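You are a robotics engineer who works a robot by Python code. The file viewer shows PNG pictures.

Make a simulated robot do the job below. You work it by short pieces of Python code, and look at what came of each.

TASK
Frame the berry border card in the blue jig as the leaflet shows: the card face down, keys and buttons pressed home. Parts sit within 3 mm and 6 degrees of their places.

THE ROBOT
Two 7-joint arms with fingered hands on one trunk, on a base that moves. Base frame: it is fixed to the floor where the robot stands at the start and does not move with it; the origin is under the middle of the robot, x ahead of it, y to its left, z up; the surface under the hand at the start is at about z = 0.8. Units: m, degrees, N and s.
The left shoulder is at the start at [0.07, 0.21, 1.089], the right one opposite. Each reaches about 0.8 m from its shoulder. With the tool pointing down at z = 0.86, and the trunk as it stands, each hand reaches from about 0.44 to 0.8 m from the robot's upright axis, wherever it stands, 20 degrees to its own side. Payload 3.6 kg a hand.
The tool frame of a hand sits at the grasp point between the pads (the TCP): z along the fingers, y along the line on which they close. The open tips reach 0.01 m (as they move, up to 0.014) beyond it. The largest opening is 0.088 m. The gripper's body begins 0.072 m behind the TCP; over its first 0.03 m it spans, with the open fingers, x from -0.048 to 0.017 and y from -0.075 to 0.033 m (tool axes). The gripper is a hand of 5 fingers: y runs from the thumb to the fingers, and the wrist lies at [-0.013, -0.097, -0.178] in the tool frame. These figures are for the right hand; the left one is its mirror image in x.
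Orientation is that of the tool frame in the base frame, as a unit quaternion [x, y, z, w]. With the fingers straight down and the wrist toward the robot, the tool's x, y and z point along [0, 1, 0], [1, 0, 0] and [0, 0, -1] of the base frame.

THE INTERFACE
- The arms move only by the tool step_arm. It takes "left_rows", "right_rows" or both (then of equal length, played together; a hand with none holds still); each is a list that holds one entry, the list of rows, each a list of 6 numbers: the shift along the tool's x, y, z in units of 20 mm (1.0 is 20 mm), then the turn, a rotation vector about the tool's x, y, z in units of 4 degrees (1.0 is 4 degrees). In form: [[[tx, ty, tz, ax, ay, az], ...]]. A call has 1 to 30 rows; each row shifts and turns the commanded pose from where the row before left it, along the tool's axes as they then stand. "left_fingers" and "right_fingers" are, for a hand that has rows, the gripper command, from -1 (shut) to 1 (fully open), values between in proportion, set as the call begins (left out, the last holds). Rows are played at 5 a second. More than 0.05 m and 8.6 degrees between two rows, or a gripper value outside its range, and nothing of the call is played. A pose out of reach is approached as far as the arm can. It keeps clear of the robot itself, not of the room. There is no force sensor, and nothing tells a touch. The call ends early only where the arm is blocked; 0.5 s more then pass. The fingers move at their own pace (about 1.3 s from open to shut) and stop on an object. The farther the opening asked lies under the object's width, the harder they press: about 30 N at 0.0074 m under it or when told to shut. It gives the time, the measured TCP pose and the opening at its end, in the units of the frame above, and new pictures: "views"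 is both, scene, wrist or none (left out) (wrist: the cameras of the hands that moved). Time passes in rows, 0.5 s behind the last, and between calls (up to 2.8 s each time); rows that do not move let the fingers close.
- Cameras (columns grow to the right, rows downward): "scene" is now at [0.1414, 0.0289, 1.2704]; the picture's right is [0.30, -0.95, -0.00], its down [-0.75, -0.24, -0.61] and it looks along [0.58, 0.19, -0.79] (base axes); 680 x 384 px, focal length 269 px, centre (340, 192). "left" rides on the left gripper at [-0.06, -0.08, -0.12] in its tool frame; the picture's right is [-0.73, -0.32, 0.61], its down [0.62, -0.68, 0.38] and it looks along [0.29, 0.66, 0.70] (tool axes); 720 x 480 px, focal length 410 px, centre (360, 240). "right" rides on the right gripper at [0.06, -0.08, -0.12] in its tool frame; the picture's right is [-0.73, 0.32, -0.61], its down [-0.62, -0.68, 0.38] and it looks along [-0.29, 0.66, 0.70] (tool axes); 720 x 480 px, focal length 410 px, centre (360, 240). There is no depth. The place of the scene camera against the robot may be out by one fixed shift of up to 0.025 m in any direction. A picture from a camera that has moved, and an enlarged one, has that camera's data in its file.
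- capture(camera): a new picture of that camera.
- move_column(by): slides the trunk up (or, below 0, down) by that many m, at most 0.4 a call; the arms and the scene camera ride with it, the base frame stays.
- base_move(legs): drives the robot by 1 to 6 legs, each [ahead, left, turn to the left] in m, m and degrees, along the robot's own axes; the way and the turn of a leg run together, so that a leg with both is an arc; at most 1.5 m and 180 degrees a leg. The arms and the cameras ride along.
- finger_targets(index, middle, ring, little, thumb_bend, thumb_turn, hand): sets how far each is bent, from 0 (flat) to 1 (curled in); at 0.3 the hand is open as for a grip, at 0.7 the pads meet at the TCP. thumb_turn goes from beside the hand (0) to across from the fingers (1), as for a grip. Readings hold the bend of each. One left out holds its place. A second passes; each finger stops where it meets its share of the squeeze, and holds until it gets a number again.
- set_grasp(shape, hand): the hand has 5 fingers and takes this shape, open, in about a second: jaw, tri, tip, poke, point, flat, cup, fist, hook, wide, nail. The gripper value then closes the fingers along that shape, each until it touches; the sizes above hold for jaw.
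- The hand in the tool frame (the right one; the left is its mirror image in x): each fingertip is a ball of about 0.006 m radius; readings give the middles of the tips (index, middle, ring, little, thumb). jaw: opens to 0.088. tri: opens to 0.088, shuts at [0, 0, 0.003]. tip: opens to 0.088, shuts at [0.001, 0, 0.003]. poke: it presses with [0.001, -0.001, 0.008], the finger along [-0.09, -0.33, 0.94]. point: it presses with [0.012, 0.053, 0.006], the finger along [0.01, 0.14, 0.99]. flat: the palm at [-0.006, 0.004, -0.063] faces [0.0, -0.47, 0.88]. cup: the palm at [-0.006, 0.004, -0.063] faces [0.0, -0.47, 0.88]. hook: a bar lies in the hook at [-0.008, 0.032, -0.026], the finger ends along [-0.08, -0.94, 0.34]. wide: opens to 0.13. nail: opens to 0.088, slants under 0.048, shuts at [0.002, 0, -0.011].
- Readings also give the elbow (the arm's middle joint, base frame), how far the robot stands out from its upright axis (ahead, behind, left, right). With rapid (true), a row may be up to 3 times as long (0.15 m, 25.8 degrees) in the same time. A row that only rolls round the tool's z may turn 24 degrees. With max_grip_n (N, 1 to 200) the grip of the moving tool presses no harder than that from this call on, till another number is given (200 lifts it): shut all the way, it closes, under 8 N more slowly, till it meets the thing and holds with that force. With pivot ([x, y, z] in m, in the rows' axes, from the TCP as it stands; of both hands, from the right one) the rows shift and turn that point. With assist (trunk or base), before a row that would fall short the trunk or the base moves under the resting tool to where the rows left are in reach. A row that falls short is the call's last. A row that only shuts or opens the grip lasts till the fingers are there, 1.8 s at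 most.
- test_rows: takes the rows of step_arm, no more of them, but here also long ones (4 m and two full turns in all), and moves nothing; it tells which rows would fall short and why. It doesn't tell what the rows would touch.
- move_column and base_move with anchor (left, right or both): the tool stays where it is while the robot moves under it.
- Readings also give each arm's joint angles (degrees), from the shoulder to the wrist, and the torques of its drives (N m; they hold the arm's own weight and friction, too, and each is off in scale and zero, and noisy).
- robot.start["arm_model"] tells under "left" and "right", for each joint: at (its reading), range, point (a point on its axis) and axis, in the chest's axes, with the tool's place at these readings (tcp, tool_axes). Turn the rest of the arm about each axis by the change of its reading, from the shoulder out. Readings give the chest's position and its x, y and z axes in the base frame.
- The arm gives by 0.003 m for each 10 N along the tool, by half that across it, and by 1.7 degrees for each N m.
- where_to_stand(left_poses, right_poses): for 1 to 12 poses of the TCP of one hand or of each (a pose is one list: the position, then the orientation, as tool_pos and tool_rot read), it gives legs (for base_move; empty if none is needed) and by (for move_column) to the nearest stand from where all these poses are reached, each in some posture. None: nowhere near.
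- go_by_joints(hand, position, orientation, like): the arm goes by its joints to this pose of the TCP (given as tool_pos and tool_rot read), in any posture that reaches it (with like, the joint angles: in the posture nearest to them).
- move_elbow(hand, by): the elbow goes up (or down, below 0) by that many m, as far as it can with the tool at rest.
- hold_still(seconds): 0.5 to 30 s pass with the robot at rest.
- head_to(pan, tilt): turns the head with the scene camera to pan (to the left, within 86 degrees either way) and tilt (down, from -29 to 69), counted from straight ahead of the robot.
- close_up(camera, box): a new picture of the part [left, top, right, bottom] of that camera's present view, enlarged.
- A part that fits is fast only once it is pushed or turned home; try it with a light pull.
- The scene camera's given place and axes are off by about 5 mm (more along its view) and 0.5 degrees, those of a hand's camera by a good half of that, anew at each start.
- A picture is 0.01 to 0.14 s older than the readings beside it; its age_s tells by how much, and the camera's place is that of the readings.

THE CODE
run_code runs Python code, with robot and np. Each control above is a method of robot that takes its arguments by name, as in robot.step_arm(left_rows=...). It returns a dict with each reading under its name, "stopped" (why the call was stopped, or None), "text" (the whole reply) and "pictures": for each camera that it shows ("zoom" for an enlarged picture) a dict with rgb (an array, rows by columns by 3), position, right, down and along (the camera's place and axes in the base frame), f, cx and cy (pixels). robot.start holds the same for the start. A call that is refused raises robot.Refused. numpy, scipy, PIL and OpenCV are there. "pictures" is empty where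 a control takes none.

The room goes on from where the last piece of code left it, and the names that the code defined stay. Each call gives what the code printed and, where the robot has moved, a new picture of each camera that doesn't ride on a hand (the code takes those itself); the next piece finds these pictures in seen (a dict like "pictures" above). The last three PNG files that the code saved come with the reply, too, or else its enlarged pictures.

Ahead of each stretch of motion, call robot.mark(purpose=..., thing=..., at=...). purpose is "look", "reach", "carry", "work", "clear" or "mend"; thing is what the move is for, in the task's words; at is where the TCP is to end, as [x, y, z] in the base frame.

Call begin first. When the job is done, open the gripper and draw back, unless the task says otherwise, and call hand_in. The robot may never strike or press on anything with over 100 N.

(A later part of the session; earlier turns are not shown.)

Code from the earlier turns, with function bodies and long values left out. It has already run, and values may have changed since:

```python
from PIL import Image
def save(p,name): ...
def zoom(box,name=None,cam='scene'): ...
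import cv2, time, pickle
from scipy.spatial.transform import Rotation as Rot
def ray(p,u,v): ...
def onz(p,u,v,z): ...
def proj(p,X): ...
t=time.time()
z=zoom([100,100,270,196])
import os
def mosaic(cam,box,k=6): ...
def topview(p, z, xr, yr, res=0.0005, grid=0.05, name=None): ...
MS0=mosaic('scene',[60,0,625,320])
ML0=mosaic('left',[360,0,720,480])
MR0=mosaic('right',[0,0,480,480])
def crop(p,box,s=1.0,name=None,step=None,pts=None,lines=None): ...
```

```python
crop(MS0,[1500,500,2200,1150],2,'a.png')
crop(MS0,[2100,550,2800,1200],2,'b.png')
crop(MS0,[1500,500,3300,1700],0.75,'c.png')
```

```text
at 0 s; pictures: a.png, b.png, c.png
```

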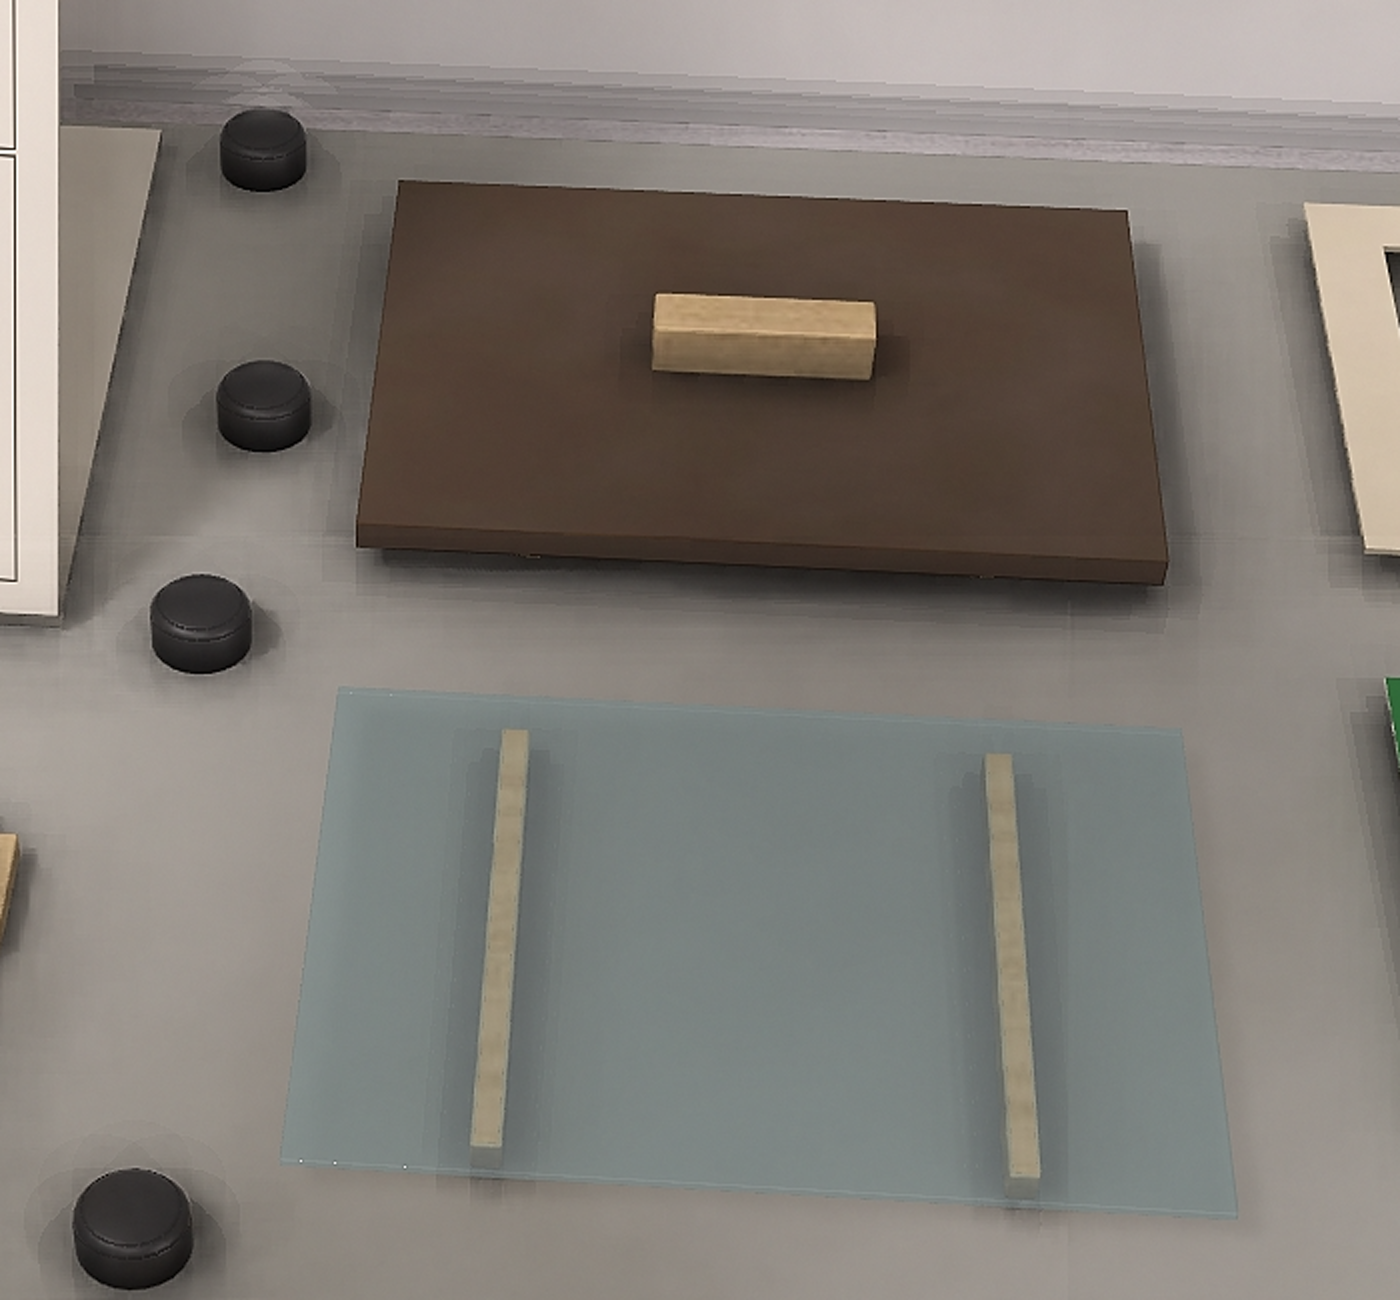

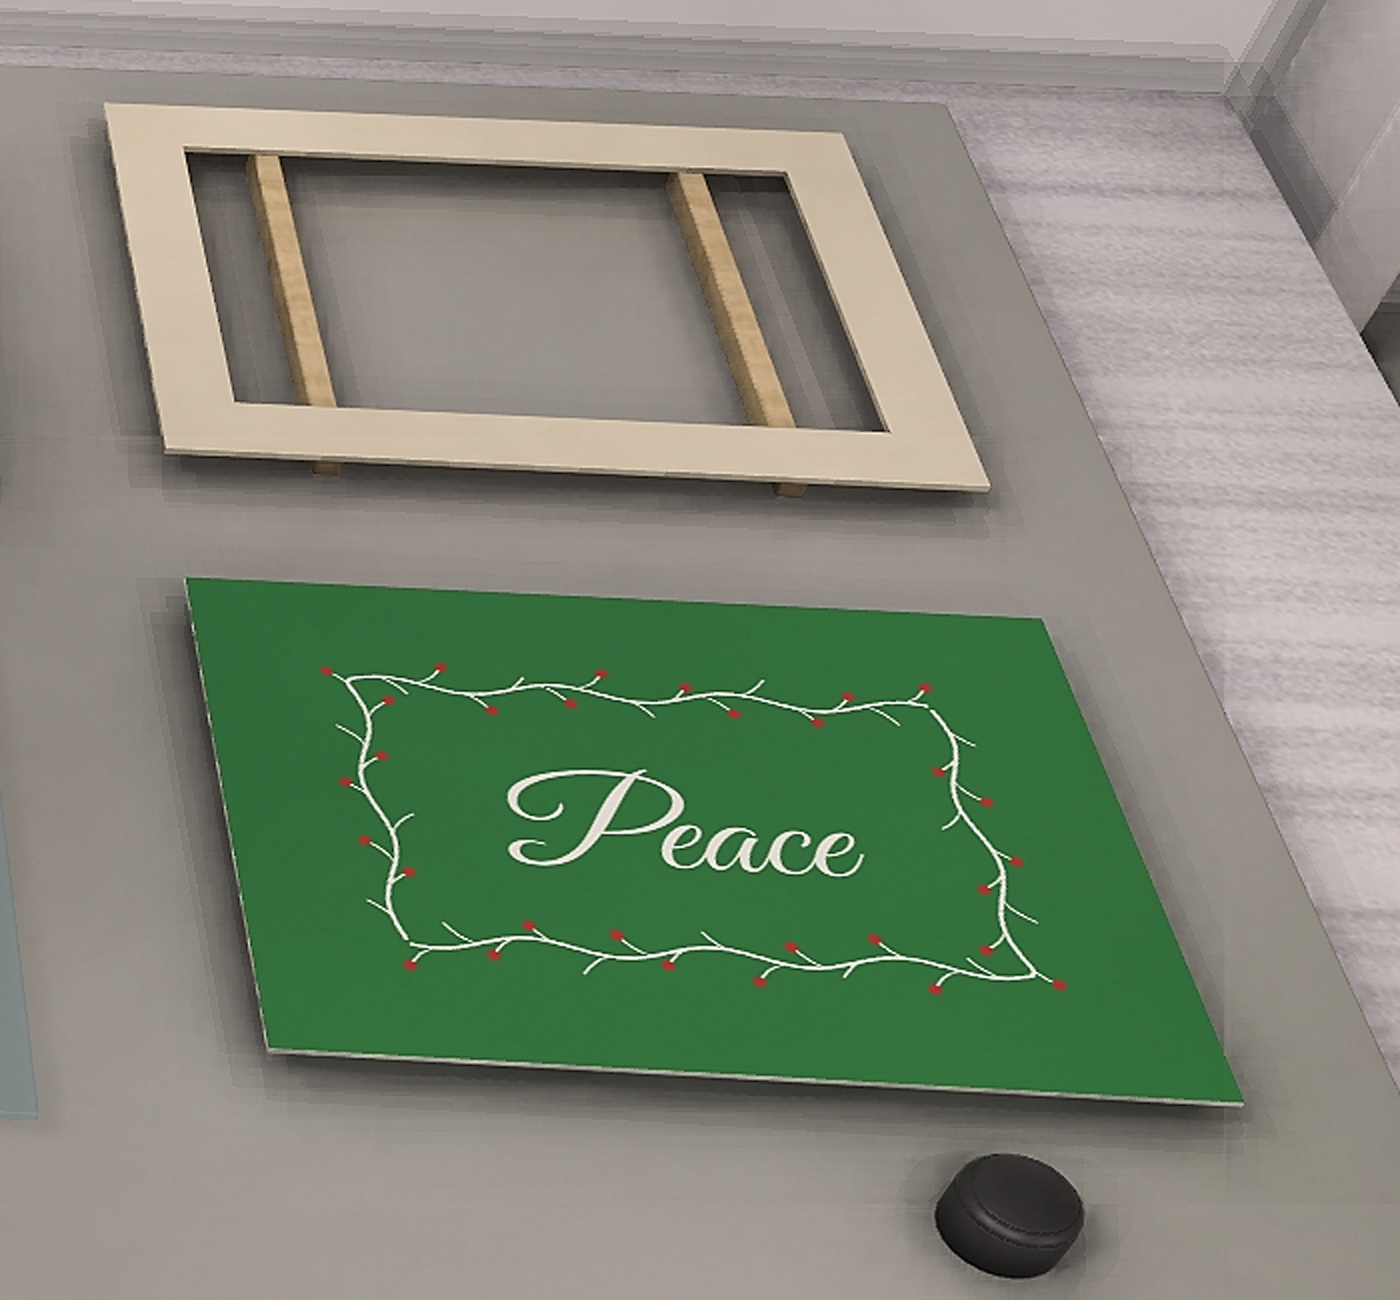

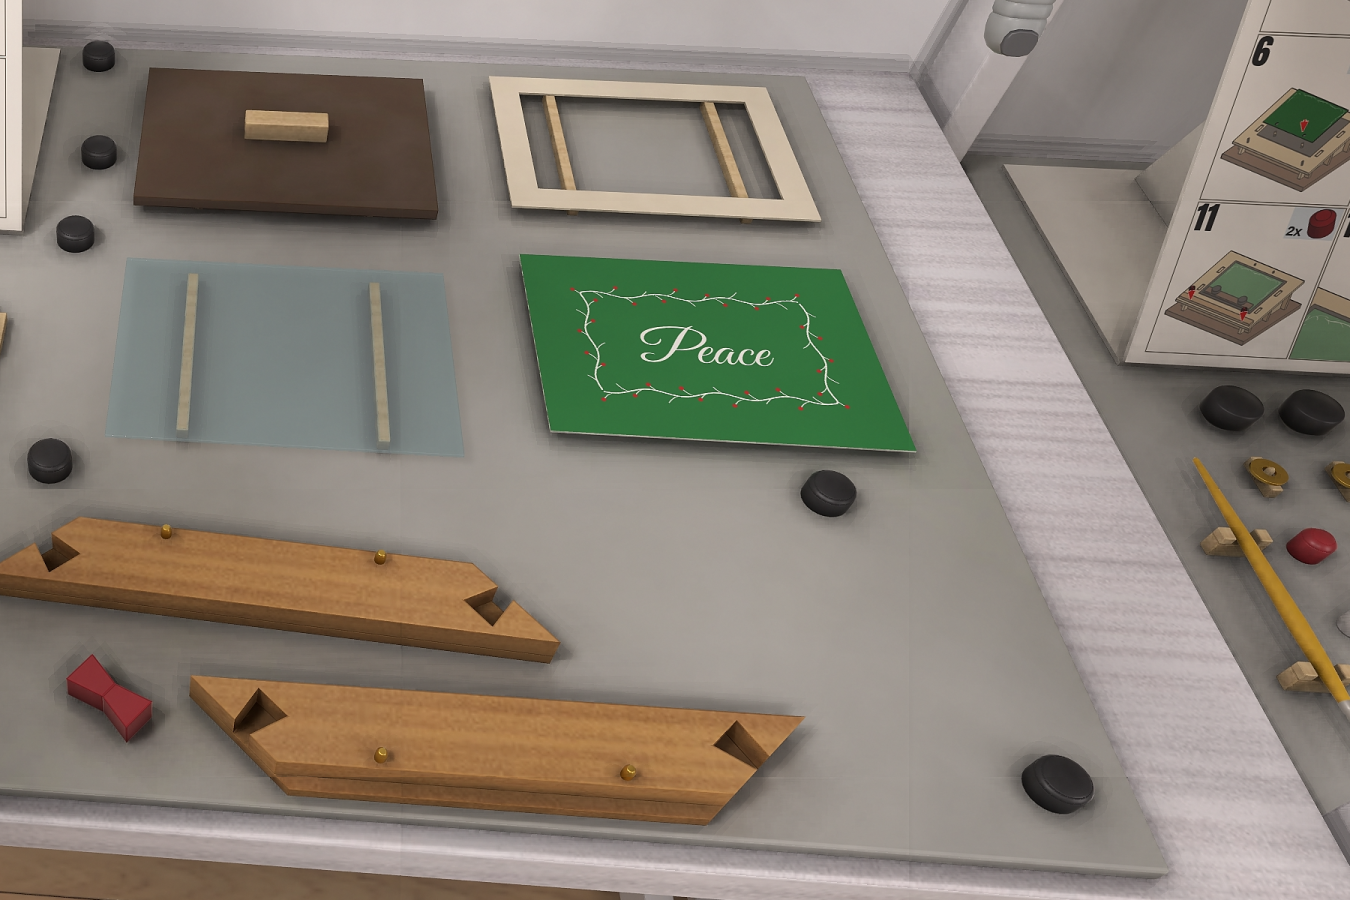

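```python
crop(ML0,[500,0,2160,1400],0.85,'a.png')
crop(ML0,[200,1300,2160,2500],0.75,'b.png')
crop(MR0,[0,0,2200,2500],0.55,'c.png')
```

```text
at 0 s; pictures: a.png, b.png, c.png
```

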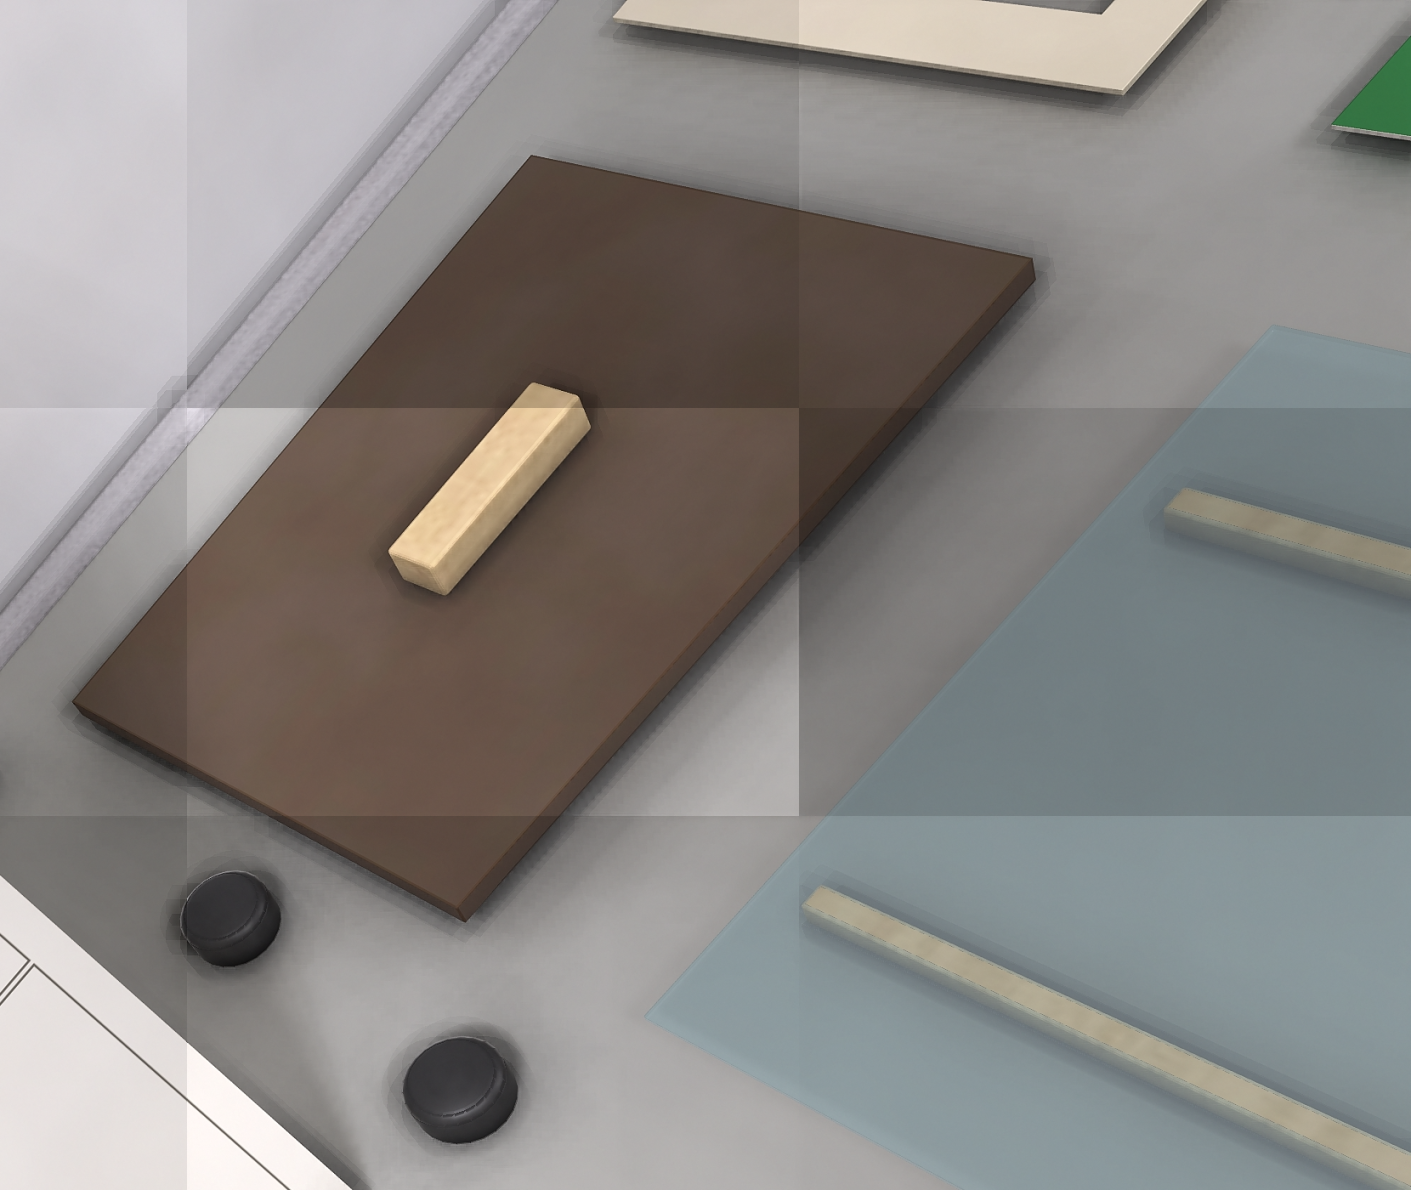

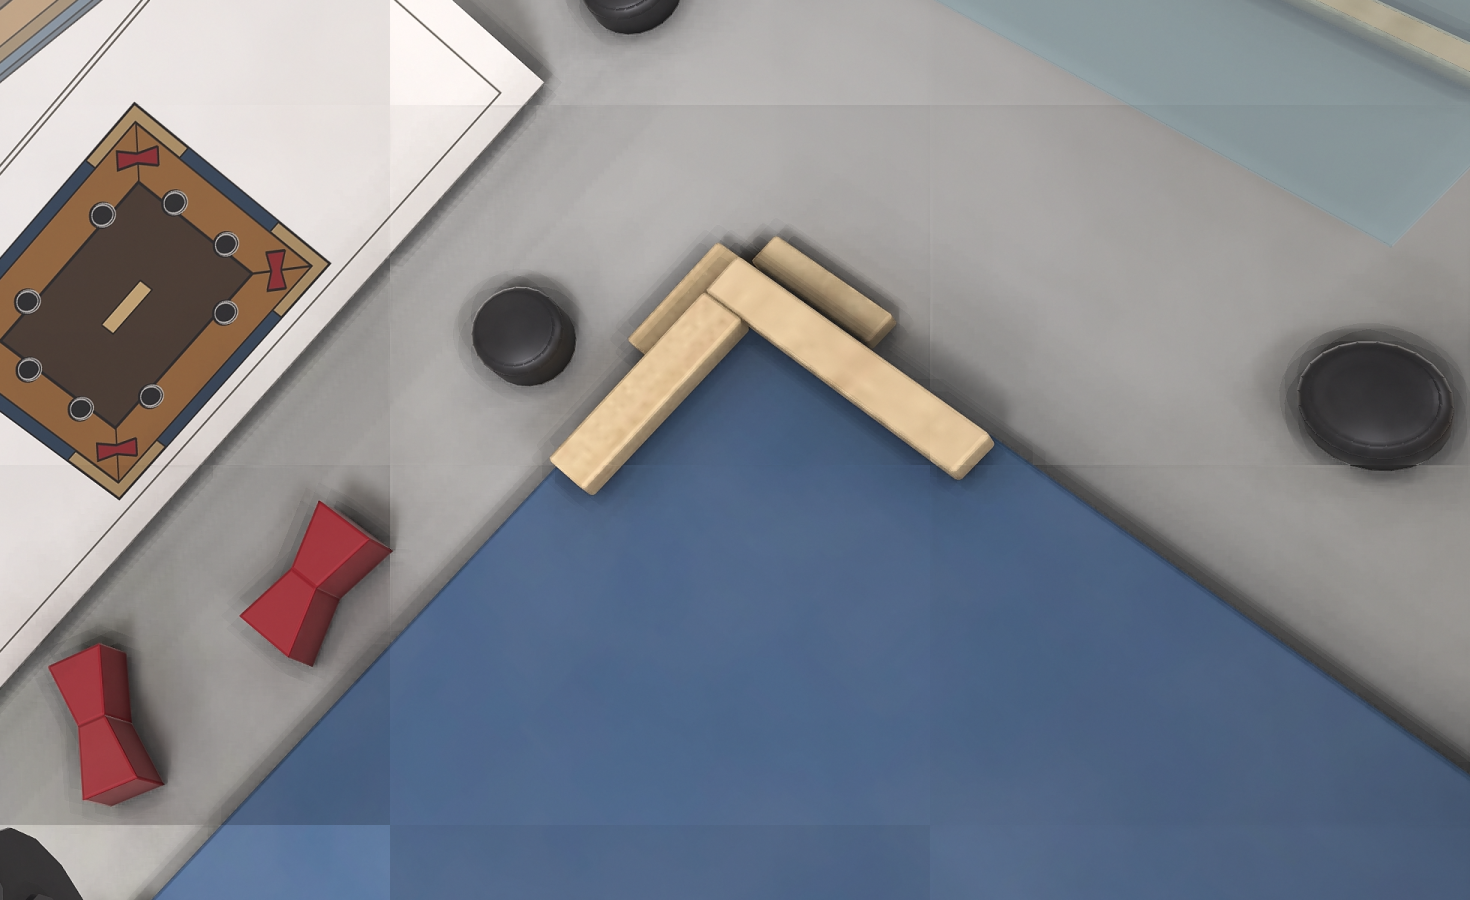

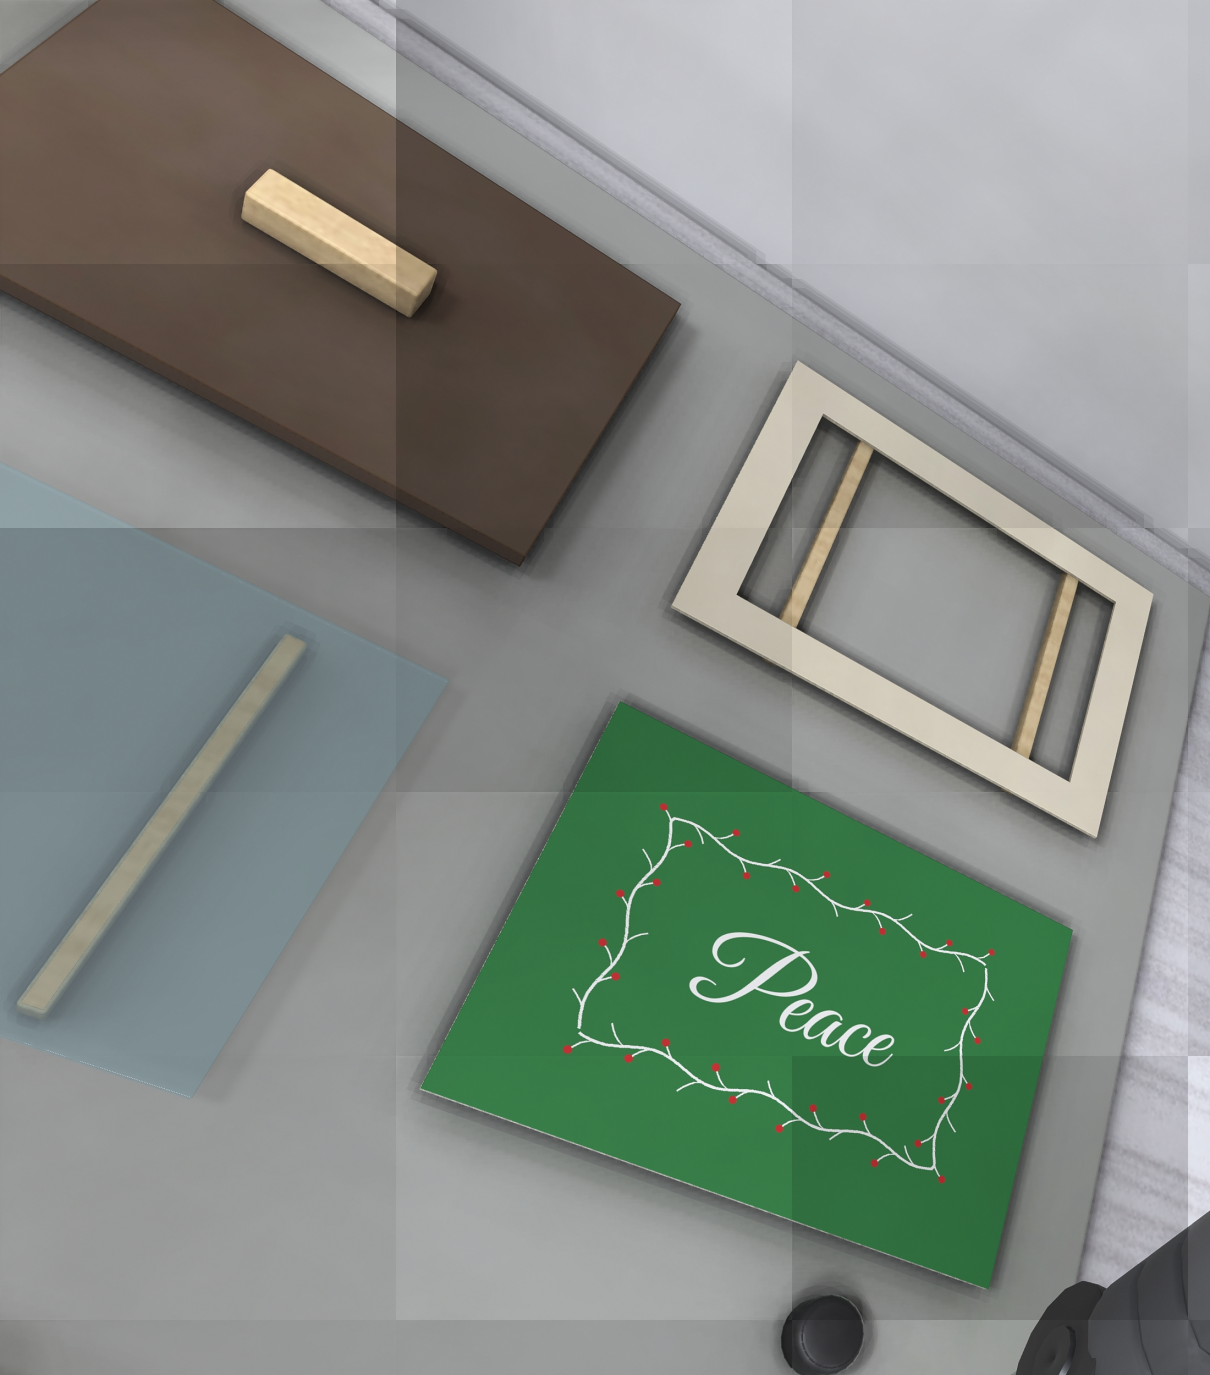

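```python
from scipy.optimize import least_squares
from scipy.sparse import lil_matrix
np.set_printoptions(precision=4,suppress=True,linewidth=160)
ML0['cam']='left';MR0['cam']='right';MS0['cam']='scene'
VIEWS={'S0':MS0,'L0':ML0,'R0':MR0}
OBS=[]
def add(view,box,s,d,sig=1.5):
    for k,(u,v) in d.items(): OBS.append((view,k,box[0]+u/s,box[1]+v/s,sig))
add('S0',(1500,500),2,dict(bFL=(399,181),bFR=(1128,211),bNL=(357,523),bNLb=(357,546),bNR=(1168,562),bNRb=(1165,584),pFL=(339,687),pFR=(1183,729),pNL=(281,1159),pNR=(1238,1212),
  s1FL=(503,729),s1FR=(528,730),s2FL=(985,754),s2FR=(1011,755),s2NL=(1009,1176),s2NR=(1040,1178)))
add('S0',(2100,550),2,dict(mFL=(104,103),mFR=(842,133),mNL=(165,448),mNR=(990,486),miFL=(184,147),miFR=(788,172),miNL=(235,401),miNR=(889,432),
  cFL=(186,577),cFR=(1042,619),cNL=(269,1047),cNR=(1244,1102),be1=(326,671),be2=(925,688),be3=(410,965),be4=(1060,985)))
add('S0',(900,700),1.5,dict(k2FL=(398,205),k2FR=(522,199),k2NR=(518,236),k2NL=(392,241),k2NLb=(405,279),k2NRb=(526,273),k1FL=(269,130),k1FR=(312,147),k1NR=(231,218),k1NL=(189,200),k1NRb=(246,253),k1NLb=(203,236),k1FRb=(324,184)))
add('L0',(500,0),0.85,dict(bFR=(531,155),bNR=(1032,258),bNRb=(1036,279),bFL=(73,702),bNL=(461,908),bNLb=(466,922),mFL=(614,18),mNL=(1123,90),miNL=(1102,14),cFL=(1333,125),pFR=(1274,325),pFL=(645,1015),s2FR=(1184,488),s2FL=(1165,508),s1FR=(822,885),s1FL=(802,906)),2)
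add('L0',(200,1300),0.75,dict(pNL=(1392,245),k2FR=(319,501),k2NR=(370,539),k2NL=(289,656),k2FL=(240,616),k2NRb=(392,550),k2NLb=(313,666),k1FL=(49,666),k1FR=(100,645),k1NR=(138,778),k1NL=(83,799),k1NRb=(164,784),k1NLb=(111,805),k1FRb=(126,653)),2)
add('R0',(0,0),0.55,dict(bFR=(681,304),bNR=(524,556),bNRb=(520,566),mFL=(797,361),mFR=(1153,594),mNL=(671,605),mNR=(1097,835),miFL=(823,414),miFR=(1115,602),miNL=(737,595),miNR=(1070,782),cFL=(620,701),cFR=(1073,930),cNL=(421,1088),cNR=(989,1288),be1=(664,807),be2=(992,953),be3=(568,1049),be4=(942,1180),pFR=(447,680),pNR=(192,1096),s2FL=(286,633),s2FR=(307,643),s2NL=(17,1003),s2NR=(43,1013)),2.5)
LEVELS=[['bFL','bFR','bNL','bNR'],['bNLb','bNRb'],['pFL','pFR','pNL','pNR'],['mFL','mFR','mNL','mNR','miFL','miFR','miNL','miNR'],['cFL','cFR','cNL','cNR','be1','be2','be3','be4'],
 ['s1FL','s1FR','s2FL','s2FR','s2NL','s2NR'],['k2FL','k2FR','k2NR','k2NL','k1FL','k1FR','k1NR','k1NL'],['k2NLb','k2NRb','k1NRb','k1NLb','k1FRb']]
CAL={c:np.zeros(6) for c in ('scene','left','right')}
def corr(p,cal=None,ex=None):
    c=CAL[p['cam']] if cal is None else cal
    R=np.stack([p['right'],p['down'],p['along']],1); U,_,Vt=np.linalg.svd(R); R=U@Vt
    pos=np.array(p['position'])+R@c[:3]; R2=R@Rot.from_rotvec(c[3:]).as_matrix()
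    if ex is not None:
        pos=pos+ex[:3]; R2=Rot.from_rotvec(ex[3:]).as_matrix()@R2
    q=dict(p); q.update(position=pos,right=R2[:,0],down=R2[:,1],along=R2[:,2]); return q
PTS={}; EX={}
def BA(verbose=True,extra=None):
    names=sorted({o[1] for o in OBS}); vi=list(VIEWS)
    ix={n:i for i,n in enumerate(names)}
    X0=[]
    for n in names:
        if n in PTS: X0.append(PTS[n])
        else:
            o=[o for o in OBS if o[1]==n][0]; X0.append(onz(corr(VIEWS[o[0]]),o[2],o[3],0.8))
    cams=['scene','left','right']; nv=len(vi)
    x0=np.concatenate([np.concatenate([CAL[c] for c in cams]),np.zeros(6*nv),np.ravel(X0)])
    grp={v:[o for o in OBS if o[0]==v] for v in vi}
    G={v:(np.array([ix[o[1]] for o in g]),np.array([[o[2],o[3]] for o in g]),np.array([o[4] for o in g])) for v,g in grp.items() if g}
    def f(x):
        cal={c:x[6*i:6*i+6] for i,c in enumerate(cams)}; ex=x[18:18+6*nv].reshape(-1,6); X=x[18+6*nv:].reshape(-1,3); r=[]
        for j,v in enumerate(vi):
            if v in G:
                I,uv,sg=G[v]; r.append(((proj(corr(VIEWS[v],cal[VIEWS[v]['cam']],ex[j]),X[I])-uv)/sg[:,None]).ravel())
        r.append(cal['scene']/np.r_[[0.015]*3,[0.009]*3]);r.append(cal['left']/np.r_[0.002,0.002,0.003,[0.004]*3]);r.append(cal['right']/np.r_[0.002,0.002,0.003,[0.004]*3])
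        r.append((ex/np.r_[[0.0004]*3,[0.001]*3]).ravel())
        for L in LEVELS:
            z=X[[ix[n] for n in L if n in ix],2]; r.append((z-z.mean())/0.0001)
        if extra: r.append(np.ravel(extra(lambda n:X[ix[n]])))
        return np.concatenate(r)
    s=least_squares(f,x0,x_scale=0.001,loss='soft_l1',f_scale=2)
    for i,c in enumerate(cams): CAL[c]=s.x[6*i:6*i+6]
    for j,v in enumerate(vi): EX[v]=s.x[18+6*j:24+6*j]
    for n in names: PTS[n]=s.x[18+6*nv+3*ix[n]:][:3]
    C=np.linalg.pinv(s.jac.T@s.jac); sd=np.sqrt(np.diag(C))
    if verbose:
        print('cost',s.cost,len(s.fun))
        for i,c in enumerate(cams): print(c,CAL[c][:3]*1000,np.degrees(CAL[c][3:]),'sd',sd[6*i:6*i+3]*1000,np.degrees(sd[6*i+3:6*i+6]))
        for v in vi: print(v,EX[v][:3]*1000,np.degrees(EX[v][3:]))
        for o in OBS:
            e=proj(corr(VIEWS[o[0]],None,EX[o[0]]),PTS[o[1]])[0]-o[2:4]
            if np.linalg.norm(e)>2.5*o[4]: print('big',o[:2],e)
        print('pt sd',sd[18+6*nv:].reshape(-1,3).mean(0)*1000)
BA()
for n in sorted(PTS): print(n,PTS[n])
D=lambda a,b:np.linalg.norm(PTS[a]-PTS[b])
for k in ('b','p','m','mi','c','k1','k2'): print(k,D(k+'FL',k+'FR'),D(k+'NL',k+'NR'),D(k+'FL',k+'NL'),D(k+'FR',k+'NR'))
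```

```text
cost 8.108729763210048 281
scene [15.1515  0.7263 -1.1021] [ 0.4181 -0.0949  0.2776] sd [2.2417 3.1422 3.1489] [0.1514 0.1677 0.1538]
left [-0.0993 -0.1021  3.9793] [-0.0256  0.1011 -0.0266] sd [1.8225 1.8313 2.667 ] [0.158  0.1816 0.1645]
right [ 0.3408  0.544  -3.4109] [ 0.1135  0.0196 -0.0569] sd [1.8714 1.763  2.9387] [0.1717 0.1955 0.1711]
S0 [ 0.0021 -0.0094  0.0003] [ 0.0043 -0.0037 -0.0019]
L0 [ 0.0429  0.0174 -0.0371] [-0.0048  0.0045 -0.0002]
R0 [-0.0449 -0.008   0.0368] [-0.0009 -0.0047  0.0062]
pt sd [4.3502 3.1699 5.9455]
bFL [0.8304 0.2224 0.8133]
bFR [0.8709 0.0473 0.8133]
bNL [0.6986 0.1915 0.8133]
bNLb [0.6993 0.192  0.8067]
bNR [0.7394 0.0173 0.8133]
bNRb [0.7397 0.017  0.8067]
be1 [ 0.7005 -0.0649  0.8076]
be2 [ 0.732  -0.1845  0.8076]
be3 [ 0.6203 -0.0876  0.8076]
be4 [ 0.6518 -0.2072  0.8076]
cFL [ 0.7216 -0.0333  0.8076]
cFR [ 0.762  -0.2084  0.8076]
cNL [ 0.5906 -0.0637  0.8076]
cNR [ 0.6311 -0.2386  0.8076]
k1FL [0.6034 0.4382 0.8143]
k1FR [0.6001 0.4225 0.8143]
k1FRb [0.6005 0.4226 0.8005]
k1NL [0.5695 0.4445 0.8143]
k1NLb [0.5696 0.4446 0.8005]
k1NR [0.5662 0.4286 0.8143]
k1NRb [0.5666 0.4288 0.8005]
k2FL [0.5852 0.3855 0.8143]
k2FR [0.5979 0.3533 0.8143]
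k2NL [0.5704 0.3794 0.8143]
k2NLb [0.5704 0.3795 0.8005]
k2NR [0.5828 0.3472 0.8143]
k2NRb [0.5831 0.3474 0.8005]
mFL [0.8951 0.0061 0.808 ]
mFR [ 0.9355 -0.1689  0.808 ]
mNL [ 0.7638 -0.0241  0.808 ]
mNR [ 0.805  -0.1991  0.808 ]
miFL [ 0.882  -0.0149  0.808 ]
miFR [ 0.9145 -0.156   0.808 ]
miNL [ 0.785  -0.0374  0.808 ]
miNR [ 0.8174 -0.1784  0.808 ]
pFL [0.6513 0.1808 0.8085]
pFR [0.6911 0.0063 0.8085]
pNL [0.52   0.1506 0.8085]
pNR [ 0.561  -0.0241  0.8085]
s1FL [0.6512 0.1442 0.8061]
s1FR [0.6523 0.1387 0.8061]
s2FL [0.6741 0.0445 0.8061]
s2FR [0.6754 0.0393 0.8061]
s2NL [0.5594 0.0182 0.8061]
s2NR [0.5604 0.0127 0.8061]
b 0.1796999346506581 0.1789648184790979 0.13530901360946787 0.13492756873274783
p 0.17896482650769954 0.17943746763930327 0.13472254896509273 0.13361416287851402
m 0.17965748011013546 0.1797867755494031 0.13464538654118444 0.13401669564803606
mi 0.1447819489033763 0.14470430890497374 0.09957718776765138 0.09959154932430805
c 0.17971564378627203 0.17951498169255165 0.13444720191343906 0.13436226794877607
k1 0.016061429549566148 0.016269519501931135 0.03449368893873957 0.03448592931994538
k2 0.03462206042542775 0.0344840123863835 0.016095580532797835 0.016230104717814414
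at 0 s; pictures: none, as the robot has not moved
```

```python
PSI=np.radians(13.0)
TA=np.array([np.cos(PSI),np.sin(PSI),0]); TL=np.array([-np.sin(PSI),np.cos(PSI),0])
RT=np.stack([TA,TL,[0,0,1]],1)
def T(X): return np.asarray(X)@RT
def B(X): return np.asarray(X)@RT.T
CS0=corr(MS0)
def m(p,box,s,u,v,z): return T(onz(p,box[0]+u/s,box[1]+v/s,z))
def height(p,box,s,top,bot,z0):
    b=onz(p,box[0]+bot[0]/s,box[1]+bot[1]/s,z0); o,d=ray(p,box[0]+top[0]/s,box[1]+top[1]/s)
    t=((b-o)[:2]@d[:2])/(d[:2]@d[:2]); return (o+t*d)[2]-z0
a1=(CS0,(150,750),1.5); b1=(CS0,(900,700),1.5); c1=(CS0,(1400,1100),1.0)
Z0=0.8005
print('rail h',height(*a1,(138,668),(191,713),Z0),height(*a1,(946,141),(973,189),Z0),height(*a1,(538,751),(584,795),Z0),height(*b1,(871,844),(877,887),Z0),height(*c1,(847,257),(834,284),Z0))
print('lip h',height(*a1,(444,573),(460,585),Z0),height(*a1,(177,701),(191,713),Z0))
for h in (0.016,):
  zt=Z0+h
  for n,a,q in [('A of',a1,(597,87)),('A on',a1,(138,668)),('A in',a1,(376,558)),('A if',a1,(655,177)),('B of',a1,(946,141)),('B on',a1,(538,751)),('B if',a1,(757,221)),('B in',a1,(477,609)),
   ('Bp',a1,(815,198)),('Bp',a1,(823,237)),('Bp',a1,(885,210)),('Bp',a1,(849,184)),('Bp',a1,(494,655)),('Bp',a1,(568,606)),('Bp',a1,(588,650)),('Bp',a1,(504,678)),
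   ('C ol',c1,(80,163)),('C or',c1,(847,257)),('C il',c1,(207,89)),('C ir',c1,(730,151)),('Cp',c1,(147,124)),('Cp',c1,(165,162)),('Cp',c1,(207,138)),('Cp',c1,(169,111)),('Cp',c1,(763,182)),('Cp',c1,(719,200)),('Cp',c1,(757,235)),('Cp',c1,(784,201)),
   ('D ol',c1,(353,300)),('D or',c1,(1174,356)),('D il',c1,(469,416)),('D ir',c1,(1077,459))]:
    print(n,m(*a,*q,zt))
print('lip',m(*a1,460,585,Z0),m(*a1,699,241,Z0),m(*c1,484,460,Z0),m(*c1,1043,499,Z0))
print('studs',[m(*a1,*q,Z0+0.023) for q in [(560,258),(432,428),(694,305),(568,482)]],[m(*c1,*q,Z0+0.023) for q in [(321,103),(608,137),(608,401),(940,424)]])
def ttop(p,z,ar,lr,res=0.0005,grid=0.05,name=None):
    q=dict(p); q.update({k:T(p[k]) for k in ('position','right','down','along')}); return topview(q,z,ar,lr,res,grid,name)
ttop(CS0,Z0+0.016,(0.33,0.72),(0.05,0.6),res=0.0004,grid=0.02,name='a.png')
crop(MS0,[480,1130,800,1420],4,'b.png')
crop(MS0,[1150,1200,1470,1470],4,'c.png')
```

```text
rail h 0.01807219011212946 0.01785842936469839 0.018308617428281826 0.017540744750731863 0.017043386417948447
lip h 0.005451725039157029 0.0048868462961344505
A of [0.6528 0.5156 0.8165]
A on [0.443  0.5163 0.8165]
A in [0.4793 0.4792 0.8165]
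A if [0.617  0.4796 0.8165]
B of [0.6376 0.4047 0.8165]
B on [0.4273 0.4094 0.8165]
B if [0.6018 0.4427 0.8165]
B in [0.466  0.4459 0.8165]
Bp [0.612  0.431  0.8165]
Bp [0.597  0.4217 0.8165]
Bp [0.6087 0.4095 0.8165]
Bp [0.6182 0.4241 0.8165]
Bp [0.453  0.4344 0.8165]
Bp [0.4685 0.4246 0.8165]
Bp [0.4561 0.4129 0.8165]
Bp [0.4467 0.4284 0.8165]
C ol [0.4476 0.0755 0.8165]
C or [ 0.4299 -0.1794  0.8165]
C il [0.4822 0.0358 0.8165]
C ir [ 0.4693 -0.1454  0.8165]
Cp [0.4655 0.0549 0.8165]
Cp [0.4502 0.0467 0.8165]
Cp [0.4612 0.0335 0.8165]
Cp [0.4716 0.048  0.8165]
Cp [ 0.4574 -0.1552  0.8165]
Cp [ 0.449  -0.1398  0.8165]
Cp [ 0.4361 -0.1511  0.8165]
Cp [ 0.4502 -0.1614  0.8165]
D ol [ 0.4017 -0.0199  0.8165]
D or [ 0.4015 -0.2759  0.8165]
D il [ 0.3644 -0.0571  0.8165]
D ir [ 0.3644 -0.2381  0.8165]
lip [0.4843 0.4707 0.8005] [0.6088 0.4714 0.8005] [ 0.3577 -0.0632  0.8005] [ 0.3582 -0.2326  0.8005]
studs [array([0.577 , 0.4814, 0.8235]), array([0.5157, 0.4815, 0.8235]), array([0.5626, 0.437 , 0.8235]), array([0.5009, 0.438 , 0.8235])] [array([ 0.4739, -0.0049,  0.8235]), array([ 0.467 , -0.1028,  0.8235]), array([ 0.3691, -0.0983,  0.8235]), array([ 0.3692, -0.1966,  0.8235])]
at 0 s; pictures: a.png, b.png, c.png
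```

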